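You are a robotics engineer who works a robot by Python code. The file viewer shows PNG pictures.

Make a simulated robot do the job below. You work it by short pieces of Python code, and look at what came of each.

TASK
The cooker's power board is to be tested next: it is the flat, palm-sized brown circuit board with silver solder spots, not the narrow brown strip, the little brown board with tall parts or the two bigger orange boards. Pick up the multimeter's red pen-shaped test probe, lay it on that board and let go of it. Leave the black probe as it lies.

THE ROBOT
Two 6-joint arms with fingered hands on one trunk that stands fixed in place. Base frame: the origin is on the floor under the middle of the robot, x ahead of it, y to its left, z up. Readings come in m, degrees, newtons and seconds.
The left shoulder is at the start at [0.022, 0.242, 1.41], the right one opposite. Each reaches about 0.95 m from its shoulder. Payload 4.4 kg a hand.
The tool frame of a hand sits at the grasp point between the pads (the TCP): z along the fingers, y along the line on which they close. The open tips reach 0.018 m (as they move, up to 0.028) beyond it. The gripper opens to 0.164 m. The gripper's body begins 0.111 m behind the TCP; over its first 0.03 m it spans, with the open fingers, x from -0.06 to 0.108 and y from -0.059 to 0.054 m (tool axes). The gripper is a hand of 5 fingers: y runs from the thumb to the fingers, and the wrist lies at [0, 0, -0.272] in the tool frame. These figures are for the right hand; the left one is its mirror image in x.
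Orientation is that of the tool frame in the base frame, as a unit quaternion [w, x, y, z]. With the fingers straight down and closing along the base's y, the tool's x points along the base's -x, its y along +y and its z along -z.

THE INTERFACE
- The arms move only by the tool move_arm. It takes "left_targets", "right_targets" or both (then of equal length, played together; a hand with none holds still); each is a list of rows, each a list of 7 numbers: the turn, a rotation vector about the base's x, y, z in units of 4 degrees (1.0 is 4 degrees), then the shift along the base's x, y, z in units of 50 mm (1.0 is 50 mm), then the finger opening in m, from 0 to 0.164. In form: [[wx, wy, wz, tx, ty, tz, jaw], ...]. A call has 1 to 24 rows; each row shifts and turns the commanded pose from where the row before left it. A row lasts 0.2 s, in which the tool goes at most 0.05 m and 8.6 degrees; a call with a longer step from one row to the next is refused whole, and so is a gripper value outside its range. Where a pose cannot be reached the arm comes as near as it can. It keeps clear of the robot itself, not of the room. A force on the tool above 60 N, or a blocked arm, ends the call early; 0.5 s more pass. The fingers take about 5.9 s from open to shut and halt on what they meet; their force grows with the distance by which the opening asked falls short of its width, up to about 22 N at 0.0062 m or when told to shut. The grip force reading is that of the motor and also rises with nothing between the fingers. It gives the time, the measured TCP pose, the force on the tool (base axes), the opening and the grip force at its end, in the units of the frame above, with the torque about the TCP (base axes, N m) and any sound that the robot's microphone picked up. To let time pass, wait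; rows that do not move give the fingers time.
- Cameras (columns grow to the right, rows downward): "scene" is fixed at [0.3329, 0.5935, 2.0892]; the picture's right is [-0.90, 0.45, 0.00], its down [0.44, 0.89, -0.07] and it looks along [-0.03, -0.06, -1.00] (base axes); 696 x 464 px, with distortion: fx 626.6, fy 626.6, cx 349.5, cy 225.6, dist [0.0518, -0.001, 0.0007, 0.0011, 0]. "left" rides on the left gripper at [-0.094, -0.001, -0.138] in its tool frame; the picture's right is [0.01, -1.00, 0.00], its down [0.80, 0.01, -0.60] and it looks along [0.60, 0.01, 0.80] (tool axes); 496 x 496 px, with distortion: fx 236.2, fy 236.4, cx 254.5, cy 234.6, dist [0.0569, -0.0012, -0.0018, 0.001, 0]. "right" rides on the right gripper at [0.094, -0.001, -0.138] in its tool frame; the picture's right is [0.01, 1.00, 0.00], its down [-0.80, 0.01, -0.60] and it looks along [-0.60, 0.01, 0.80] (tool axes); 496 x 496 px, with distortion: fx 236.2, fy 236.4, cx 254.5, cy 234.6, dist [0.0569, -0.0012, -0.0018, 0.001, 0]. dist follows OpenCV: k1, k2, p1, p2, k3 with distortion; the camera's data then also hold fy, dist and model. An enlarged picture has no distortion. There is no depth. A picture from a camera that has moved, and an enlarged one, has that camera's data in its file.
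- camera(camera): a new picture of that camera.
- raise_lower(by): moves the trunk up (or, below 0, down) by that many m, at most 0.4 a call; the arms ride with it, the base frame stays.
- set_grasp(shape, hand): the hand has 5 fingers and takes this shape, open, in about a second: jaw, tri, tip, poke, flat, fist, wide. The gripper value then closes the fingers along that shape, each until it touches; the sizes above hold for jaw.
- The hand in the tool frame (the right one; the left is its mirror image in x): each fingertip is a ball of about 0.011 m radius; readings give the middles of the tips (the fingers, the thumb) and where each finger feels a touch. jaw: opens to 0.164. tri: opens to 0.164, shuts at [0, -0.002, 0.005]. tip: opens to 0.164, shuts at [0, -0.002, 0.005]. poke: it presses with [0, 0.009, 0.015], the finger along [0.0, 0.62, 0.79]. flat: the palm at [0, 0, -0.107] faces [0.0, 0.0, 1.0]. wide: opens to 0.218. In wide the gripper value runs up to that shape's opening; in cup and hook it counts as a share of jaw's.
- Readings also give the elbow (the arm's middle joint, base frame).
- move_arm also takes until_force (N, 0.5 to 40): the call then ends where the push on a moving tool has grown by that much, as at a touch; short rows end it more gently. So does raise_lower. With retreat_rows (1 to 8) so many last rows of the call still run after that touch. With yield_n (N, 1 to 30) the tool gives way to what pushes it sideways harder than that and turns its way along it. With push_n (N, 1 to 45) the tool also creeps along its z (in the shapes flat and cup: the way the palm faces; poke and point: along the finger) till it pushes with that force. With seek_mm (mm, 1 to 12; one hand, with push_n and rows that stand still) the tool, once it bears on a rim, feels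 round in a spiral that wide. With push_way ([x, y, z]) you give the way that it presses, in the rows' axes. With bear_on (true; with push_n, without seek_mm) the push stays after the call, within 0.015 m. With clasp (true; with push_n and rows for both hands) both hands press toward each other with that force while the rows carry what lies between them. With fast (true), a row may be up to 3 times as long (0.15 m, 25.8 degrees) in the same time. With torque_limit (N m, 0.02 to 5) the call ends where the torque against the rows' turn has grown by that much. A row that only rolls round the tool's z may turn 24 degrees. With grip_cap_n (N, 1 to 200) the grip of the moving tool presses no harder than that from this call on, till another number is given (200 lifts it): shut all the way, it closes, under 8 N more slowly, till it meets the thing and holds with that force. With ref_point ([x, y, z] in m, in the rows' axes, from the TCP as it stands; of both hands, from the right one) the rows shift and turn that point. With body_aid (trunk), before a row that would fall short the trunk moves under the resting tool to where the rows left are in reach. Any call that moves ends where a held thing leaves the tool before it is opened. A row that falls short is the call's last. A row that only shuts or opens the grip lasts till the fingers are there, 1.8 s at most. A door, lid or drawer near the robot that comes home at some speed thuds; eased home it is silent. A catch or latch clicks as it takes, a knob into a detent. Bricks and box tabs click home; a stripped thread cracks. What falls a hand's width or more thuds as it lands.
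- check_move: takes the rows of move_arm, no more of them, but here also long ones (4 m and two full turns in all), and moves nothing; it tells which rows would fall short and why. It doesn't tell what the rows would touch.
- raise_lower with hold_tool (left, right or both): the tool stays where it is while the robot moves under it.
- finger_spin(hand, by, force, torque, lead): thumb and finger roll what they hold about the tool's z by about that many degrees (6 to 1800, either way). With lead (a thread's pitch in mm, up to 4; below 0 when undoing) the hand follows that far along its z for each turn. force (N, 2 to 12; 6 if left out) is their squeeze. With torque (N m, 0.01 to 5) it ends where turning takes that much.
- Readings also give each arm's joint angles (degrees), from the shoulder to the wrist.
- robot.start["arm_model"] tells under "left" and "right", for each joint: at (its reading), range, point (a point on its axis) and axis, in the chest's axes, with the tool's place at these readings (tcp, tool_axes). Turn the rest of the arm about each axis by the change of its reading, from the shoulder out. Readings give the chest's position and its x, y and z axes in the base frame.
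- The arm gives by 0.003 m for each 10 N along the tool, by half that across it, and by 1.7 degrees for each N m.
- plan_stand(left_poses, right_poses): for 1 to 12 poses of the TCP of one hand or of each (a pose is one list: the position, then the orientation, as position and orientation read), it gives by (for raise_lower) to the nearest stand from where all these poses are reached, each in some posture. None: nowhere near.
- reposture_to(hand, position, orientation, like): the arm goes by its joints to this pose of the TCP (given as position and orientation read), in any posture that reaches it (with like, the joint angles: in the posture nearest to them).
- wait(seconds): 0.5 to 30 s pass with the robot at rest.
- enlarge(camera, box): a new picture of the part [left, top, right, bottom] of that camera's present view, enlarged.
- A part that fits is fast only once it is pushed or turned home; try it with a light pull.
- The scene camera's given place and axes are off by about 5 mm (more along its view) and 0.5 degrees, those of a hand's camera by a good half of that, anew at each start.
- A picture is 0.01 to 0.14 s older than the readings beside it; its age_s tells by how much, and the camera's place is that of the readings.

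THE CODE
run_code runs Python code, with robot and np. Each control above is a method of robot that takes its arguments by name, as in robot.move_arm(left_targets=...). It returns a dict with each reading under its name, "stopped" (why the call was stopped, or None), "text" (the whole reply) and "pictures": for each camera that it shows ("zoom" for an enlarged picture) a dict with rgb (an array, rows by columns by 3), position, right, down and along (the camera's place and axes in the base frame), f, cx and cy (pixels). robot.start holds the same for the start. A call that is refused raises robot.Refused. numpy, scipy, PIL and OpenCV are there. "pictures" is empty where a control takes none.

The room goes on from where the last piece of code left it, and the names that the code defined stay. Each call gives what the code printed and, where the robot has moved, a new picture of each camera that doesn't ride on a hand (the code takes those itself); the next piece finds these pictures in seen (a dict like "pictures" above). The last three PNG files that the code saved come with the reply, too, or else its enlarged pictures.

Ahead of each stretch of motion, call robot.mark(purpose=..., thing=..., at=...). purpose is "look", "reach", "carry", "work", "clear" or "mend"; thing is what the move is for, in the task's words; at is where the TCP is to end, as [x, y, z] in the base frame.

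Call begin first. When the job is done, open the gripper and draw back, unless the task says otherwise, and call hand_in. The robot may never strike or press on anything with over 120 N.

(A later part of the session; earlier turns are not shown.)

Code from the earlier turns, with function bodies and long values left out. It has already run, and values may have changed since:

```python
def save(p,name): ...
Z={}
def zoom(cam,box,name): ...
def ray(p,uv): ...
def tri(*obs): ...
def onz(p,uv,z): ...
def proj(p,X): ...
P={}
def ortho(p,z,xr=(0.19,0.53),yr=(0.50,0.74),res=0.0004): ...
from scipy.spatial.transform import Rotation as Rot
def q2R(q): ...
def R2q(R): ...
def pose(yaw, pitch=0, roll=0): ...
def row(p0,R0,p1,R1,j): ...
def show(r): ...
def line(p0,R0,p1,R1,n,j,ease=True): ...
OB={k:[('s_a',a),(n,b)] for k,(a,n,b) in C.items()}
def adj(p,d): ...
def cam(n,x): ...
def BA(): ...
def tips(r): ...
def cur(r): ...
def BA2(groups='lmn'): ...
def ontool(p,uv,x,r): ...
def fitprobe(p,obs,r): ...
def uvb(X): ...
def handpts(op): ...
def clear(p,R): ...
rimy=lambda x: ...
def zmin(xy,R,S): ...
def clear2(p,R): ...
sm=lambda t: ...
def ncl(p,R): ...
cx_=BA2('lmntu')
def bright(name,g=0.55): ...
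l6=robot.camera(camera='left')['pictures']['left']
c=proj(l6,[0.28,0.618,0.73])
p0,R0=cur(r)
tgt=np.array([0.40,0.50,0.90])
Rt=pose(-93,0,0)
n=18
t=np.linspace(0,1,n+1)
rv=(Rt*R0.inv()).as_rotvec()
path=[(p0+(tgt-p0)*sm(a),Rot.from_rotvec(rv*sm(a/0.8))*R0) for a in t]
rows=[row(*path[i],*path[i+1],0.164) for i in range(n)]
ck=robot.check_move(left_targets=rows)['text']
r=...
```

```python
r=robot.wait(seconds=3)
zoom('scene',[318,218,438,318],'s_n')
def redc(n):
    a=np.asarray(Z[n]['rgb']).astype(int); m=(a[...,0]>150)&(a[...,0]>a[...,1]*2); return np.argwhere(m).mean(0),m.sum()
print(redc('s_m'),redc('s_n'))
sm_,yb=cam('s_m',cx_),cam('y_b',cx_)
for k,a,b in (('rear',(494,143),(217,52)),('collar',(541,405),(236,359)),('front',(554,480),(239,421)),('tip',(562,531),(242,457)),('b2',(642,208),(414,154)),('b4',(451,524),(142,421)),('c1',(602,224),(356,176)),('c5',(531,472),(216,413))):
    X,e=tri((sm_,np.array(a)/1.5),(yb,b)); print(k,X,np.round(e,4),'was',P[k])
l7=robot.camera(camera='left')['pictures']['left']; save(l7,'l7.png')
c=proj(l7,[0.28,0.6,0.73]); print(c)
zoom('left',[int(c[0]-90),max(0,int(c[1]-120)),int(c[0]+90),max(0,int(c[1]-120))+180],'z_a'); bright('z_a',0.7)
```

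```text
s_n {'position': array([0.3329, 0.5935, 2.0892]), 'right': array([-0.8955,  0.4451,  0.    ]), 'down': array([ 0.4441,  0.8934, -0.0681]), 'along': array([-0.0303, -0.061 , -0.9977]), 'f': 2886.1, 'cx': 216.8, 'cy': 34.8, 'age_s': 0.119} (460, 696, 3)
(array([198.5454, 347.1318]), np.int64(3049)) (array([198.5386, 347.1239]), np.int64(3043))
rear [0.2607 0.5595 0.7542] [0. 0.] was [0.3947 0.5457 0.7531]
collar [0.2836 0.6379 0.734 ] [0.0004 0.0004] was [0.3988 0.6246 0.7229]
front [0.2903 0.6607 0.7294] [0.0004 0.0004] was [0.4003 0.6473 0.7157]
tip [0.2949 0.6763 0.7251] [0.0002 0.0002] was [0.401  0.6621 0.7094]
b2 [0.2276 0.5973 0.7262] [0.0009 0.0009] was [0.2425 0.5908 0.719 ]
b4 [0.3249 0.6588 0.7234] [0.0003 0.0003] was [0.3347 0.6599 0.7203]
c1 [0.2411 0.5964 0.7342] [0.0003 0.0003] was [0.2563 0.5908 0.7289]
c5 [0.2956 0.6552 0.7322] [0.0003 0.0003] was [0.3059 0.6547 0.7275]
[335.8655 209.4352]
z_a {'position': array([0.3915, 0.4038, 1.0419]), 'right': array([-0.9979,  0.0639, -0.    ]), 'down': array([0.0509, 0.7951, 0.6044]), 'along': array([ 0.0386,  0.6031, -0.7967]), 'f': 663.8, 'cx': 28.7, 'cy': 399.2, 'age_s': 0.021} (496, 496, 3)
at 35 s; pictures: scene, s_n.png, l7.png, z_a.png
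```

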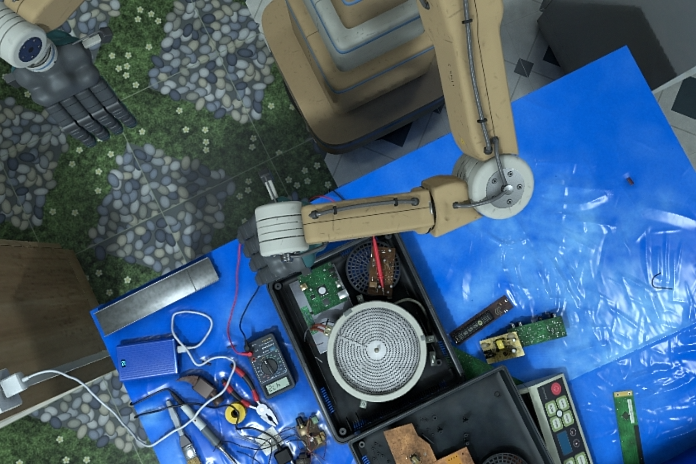

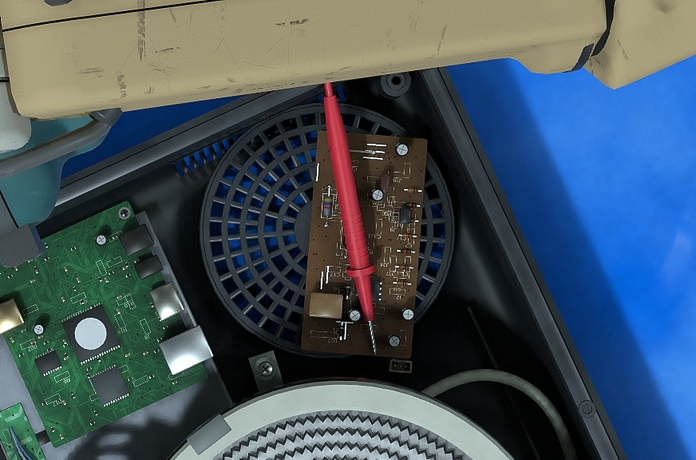

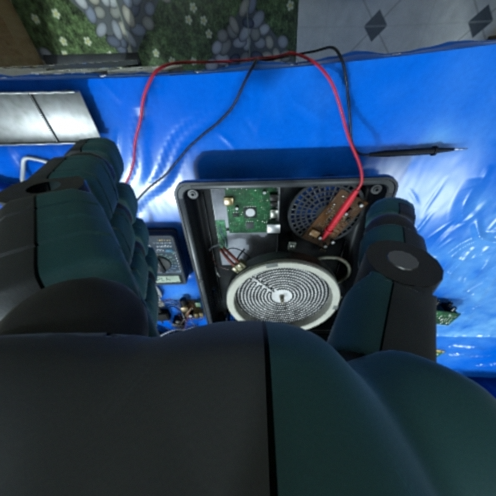

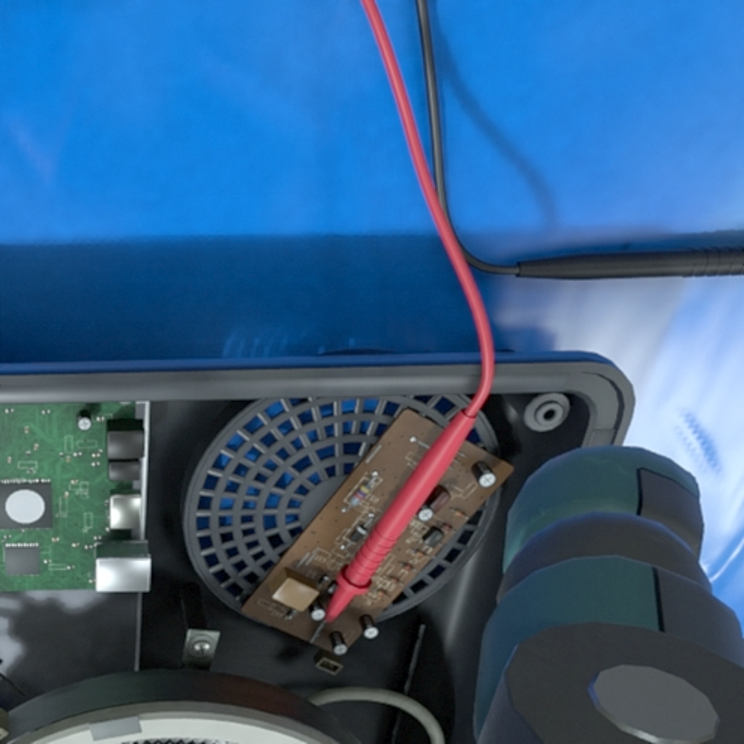

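```python
d=lambda x,y:(x/1.5,y/1.5)
OB['boss1']+=[('s_m',d(593,124)),('y_b',(376,33)),('z_a',d(547,412))]
OB['screw']+=[('s_m',d(397,552)),('y_b',(68,463)),('z_a',d(201,647))]
OB['N_rear']=[('s_m',d(494,143)),('y_b',(217,52)),('z_a',d(469,415))]
OB['N_collar']=[('s_m',d(541,405)),('y_b',(236,359)),('z_a',d(355,580))]
OB['N_front']=[('s_m',d(554,480)),('y_b',(239,421)),('z_a',d(330,618))]
OB['N_tip']=[('s_m',d(562,531)),('y_b',(242,457)),('z_a',d(312,642))]
OB['N_b2']=[('s_m',d(642,208)),('y_b',(414,154)),('z_a',d(515,468))]
OB['N_b4']=[('s_m',d(451,524)),('y_b',(142,421)),('z_a',d(240,613))]
OB['N_b1']=[('s_m',d(477,195)),('z_a',d(405,407))]
OB['N_b3']=[('s_m',d(616,537)),('z_a',d(346,659))]
OB['N_c1']=[('s_m',d(602,224)),('y_b',(356,176)),('z_a',d(487,479))]
cx_=BA2('lmntuyz')
print('black probe rear now',onz(Z['z_a'],d(519,269),0.70),'start',onz(Z['l_d'],(238,378),0.70),'tip now',onz(l7,(467,149),0.70),'start',onz(Z['l_d'],(245,471),0.70))
```

```text
cost 20.02581270290161 [[-0.0011  0.0001  0.0076 -0.0005 -0.0014  0.003 ]
 [ 0.0001  0.0001 -0.0017 -0.0036  0.0019 -0.0008]
 [-0.     -0.     -0.     -0.0008  0.0012  0.0007]
 [ 0.0003 -0.0003 -0.0003  0.0011  0.0022  0.0003]
 [-0.0004  0.0003  0.0004 -0.0021 -0.003  -0.0018]
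 [-0.     -0.0001  0.0002 -0.0003 -0.0003 -0.0005]
 [-0.0002  0.0003  0.0003 -0.0012 -0.0018  0.0005]
 [ 0.0002 -0.0002 -0.0004  0.001   0.0019 -0.0009]
 [ 0.0001 -0.0001 -0.0003  0.0008  0.0008  0.0014]]
hole1 [0.4427 0.5621 0.7125] [0.001  0.0012 0.0028]
hole2 [0.371  0.5647 0.7123] [0.0011 0.0011 0.0025]
cap [0.4311 0.5954 0.7203] [0.001  0.0012 0.0028]
chip [0.4106 0.6082 0.7135] [0.0011 0.0012 0.0027]
tip [0.4016 0.662  0.7105] [0.0012 0.0014 0.0027]
front [0.4009 0.6472 0.7169] [0.0011 0.0013 0.0025]
collar [0.3994 0.6245 0.7241] [0.0011 0.0013 0.0026]
rear [0.3954 0.5458 0.7545] [0.0011 0.0011 0.0029]
screw [0.3444 0.6582 0.7443] [0.0012 0.0012 0.0024]
b1 [0.2897 0.5677 0.7208] [0.0013 0.0012 0.0023]
b2 [0.2435 0.5908 0.7204] [0.0014 0.0013 0.0023]
b3 [0.2892 0.6833 0.7208] [0.0014 0.0014 0.0027]
b4 [0.3355 0.6597 0.7214] [0.0013 0.0014 0.0028]
c1 [0.2573 0.5908 0.7303] [0.0013 0.0013 0.0023]
c2 [0.2761 0.6062 0.7302] [0.0013 0.0012 0.0023]
c3 [0.2834 0.6631 0.7298] [0.0014 0.0014 0.0027]
c4 [0.2942 0.6719 0.7302] [0.0014 0.0014 0.0027]
c5 [0.3067 0.6545 0.7287] [0.0013 0.0014 0.0027]
relay [0.3174 0.6451 0.7278] [0.0013 0.0013 0.0027]
gold [0.4425 0.5831 0.7202] [0.001  0.0013 0.0033]
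eth [0.3734 0.6354 0.7234] [0.0012 0.0013 0.0027]
usb [0.3713 0.6108 0.7171] [0.0012 0.0013 0.0029]
blk1 [0.3718 0.5923 0.719 ] [0.0011 0.0012 0.0028]
blk2 [0.3709 0.5788 0.7206] [0.0012 0.0012 0.0029]
ic [0.2947 0.6474 0.7229] [0.0014 0.0014 0.0027]
clipA [0.3887 0.6778 0.773 ] [0.0012 0.0013 0.0024]
clipB [0.3703 0.6751 0.7722] [0.0012 0.0013 0.0024]
boss1 [0.2304 0.5664 0.7396] [0.0013 0.0013 0.0022]
N_rear [0.2616 0.5593 0.7507] [0.0013 0.0012 0.0024]
N_collar [0.2841 0.638  0.7327] [0.0013 0.0014 0.0025]
N_front [0.2906 0.6607 0.7283] [0.0014 0.0014 0.0025]
N_tip [0.2952 0.6764 0.7241] [0.0014 0.0014 0.0026]
N_b2 [0.2281 0.5974 0.7227] [0.0014 0.0014 0.0027]
N_b4 [0.3255 0.659  0.7225] [0.0013 0.0013 0.0025]
N_b1 [0.272  0.5708 0.7213] [0.0014 0.0014 0.003 ]
N_b3 [0.2809 0.6852 0.7256] [0.0015 0.0015 0.0029]
N_c1 [0.2415 0.5966 0.731 ] [0.0013 0.0013 0.0026]
black probe rear now [0.2354 0.5308 0.7   ] start [0.2402 0.5305 0.7   ] tip now [0.108  0.5348 0.7   ] start [0.1117 0.5343 0.7   ]
at 35 s; pictures: none, as the robot has not moved
```

Request:
hand_in()

```text
Handed in.
```

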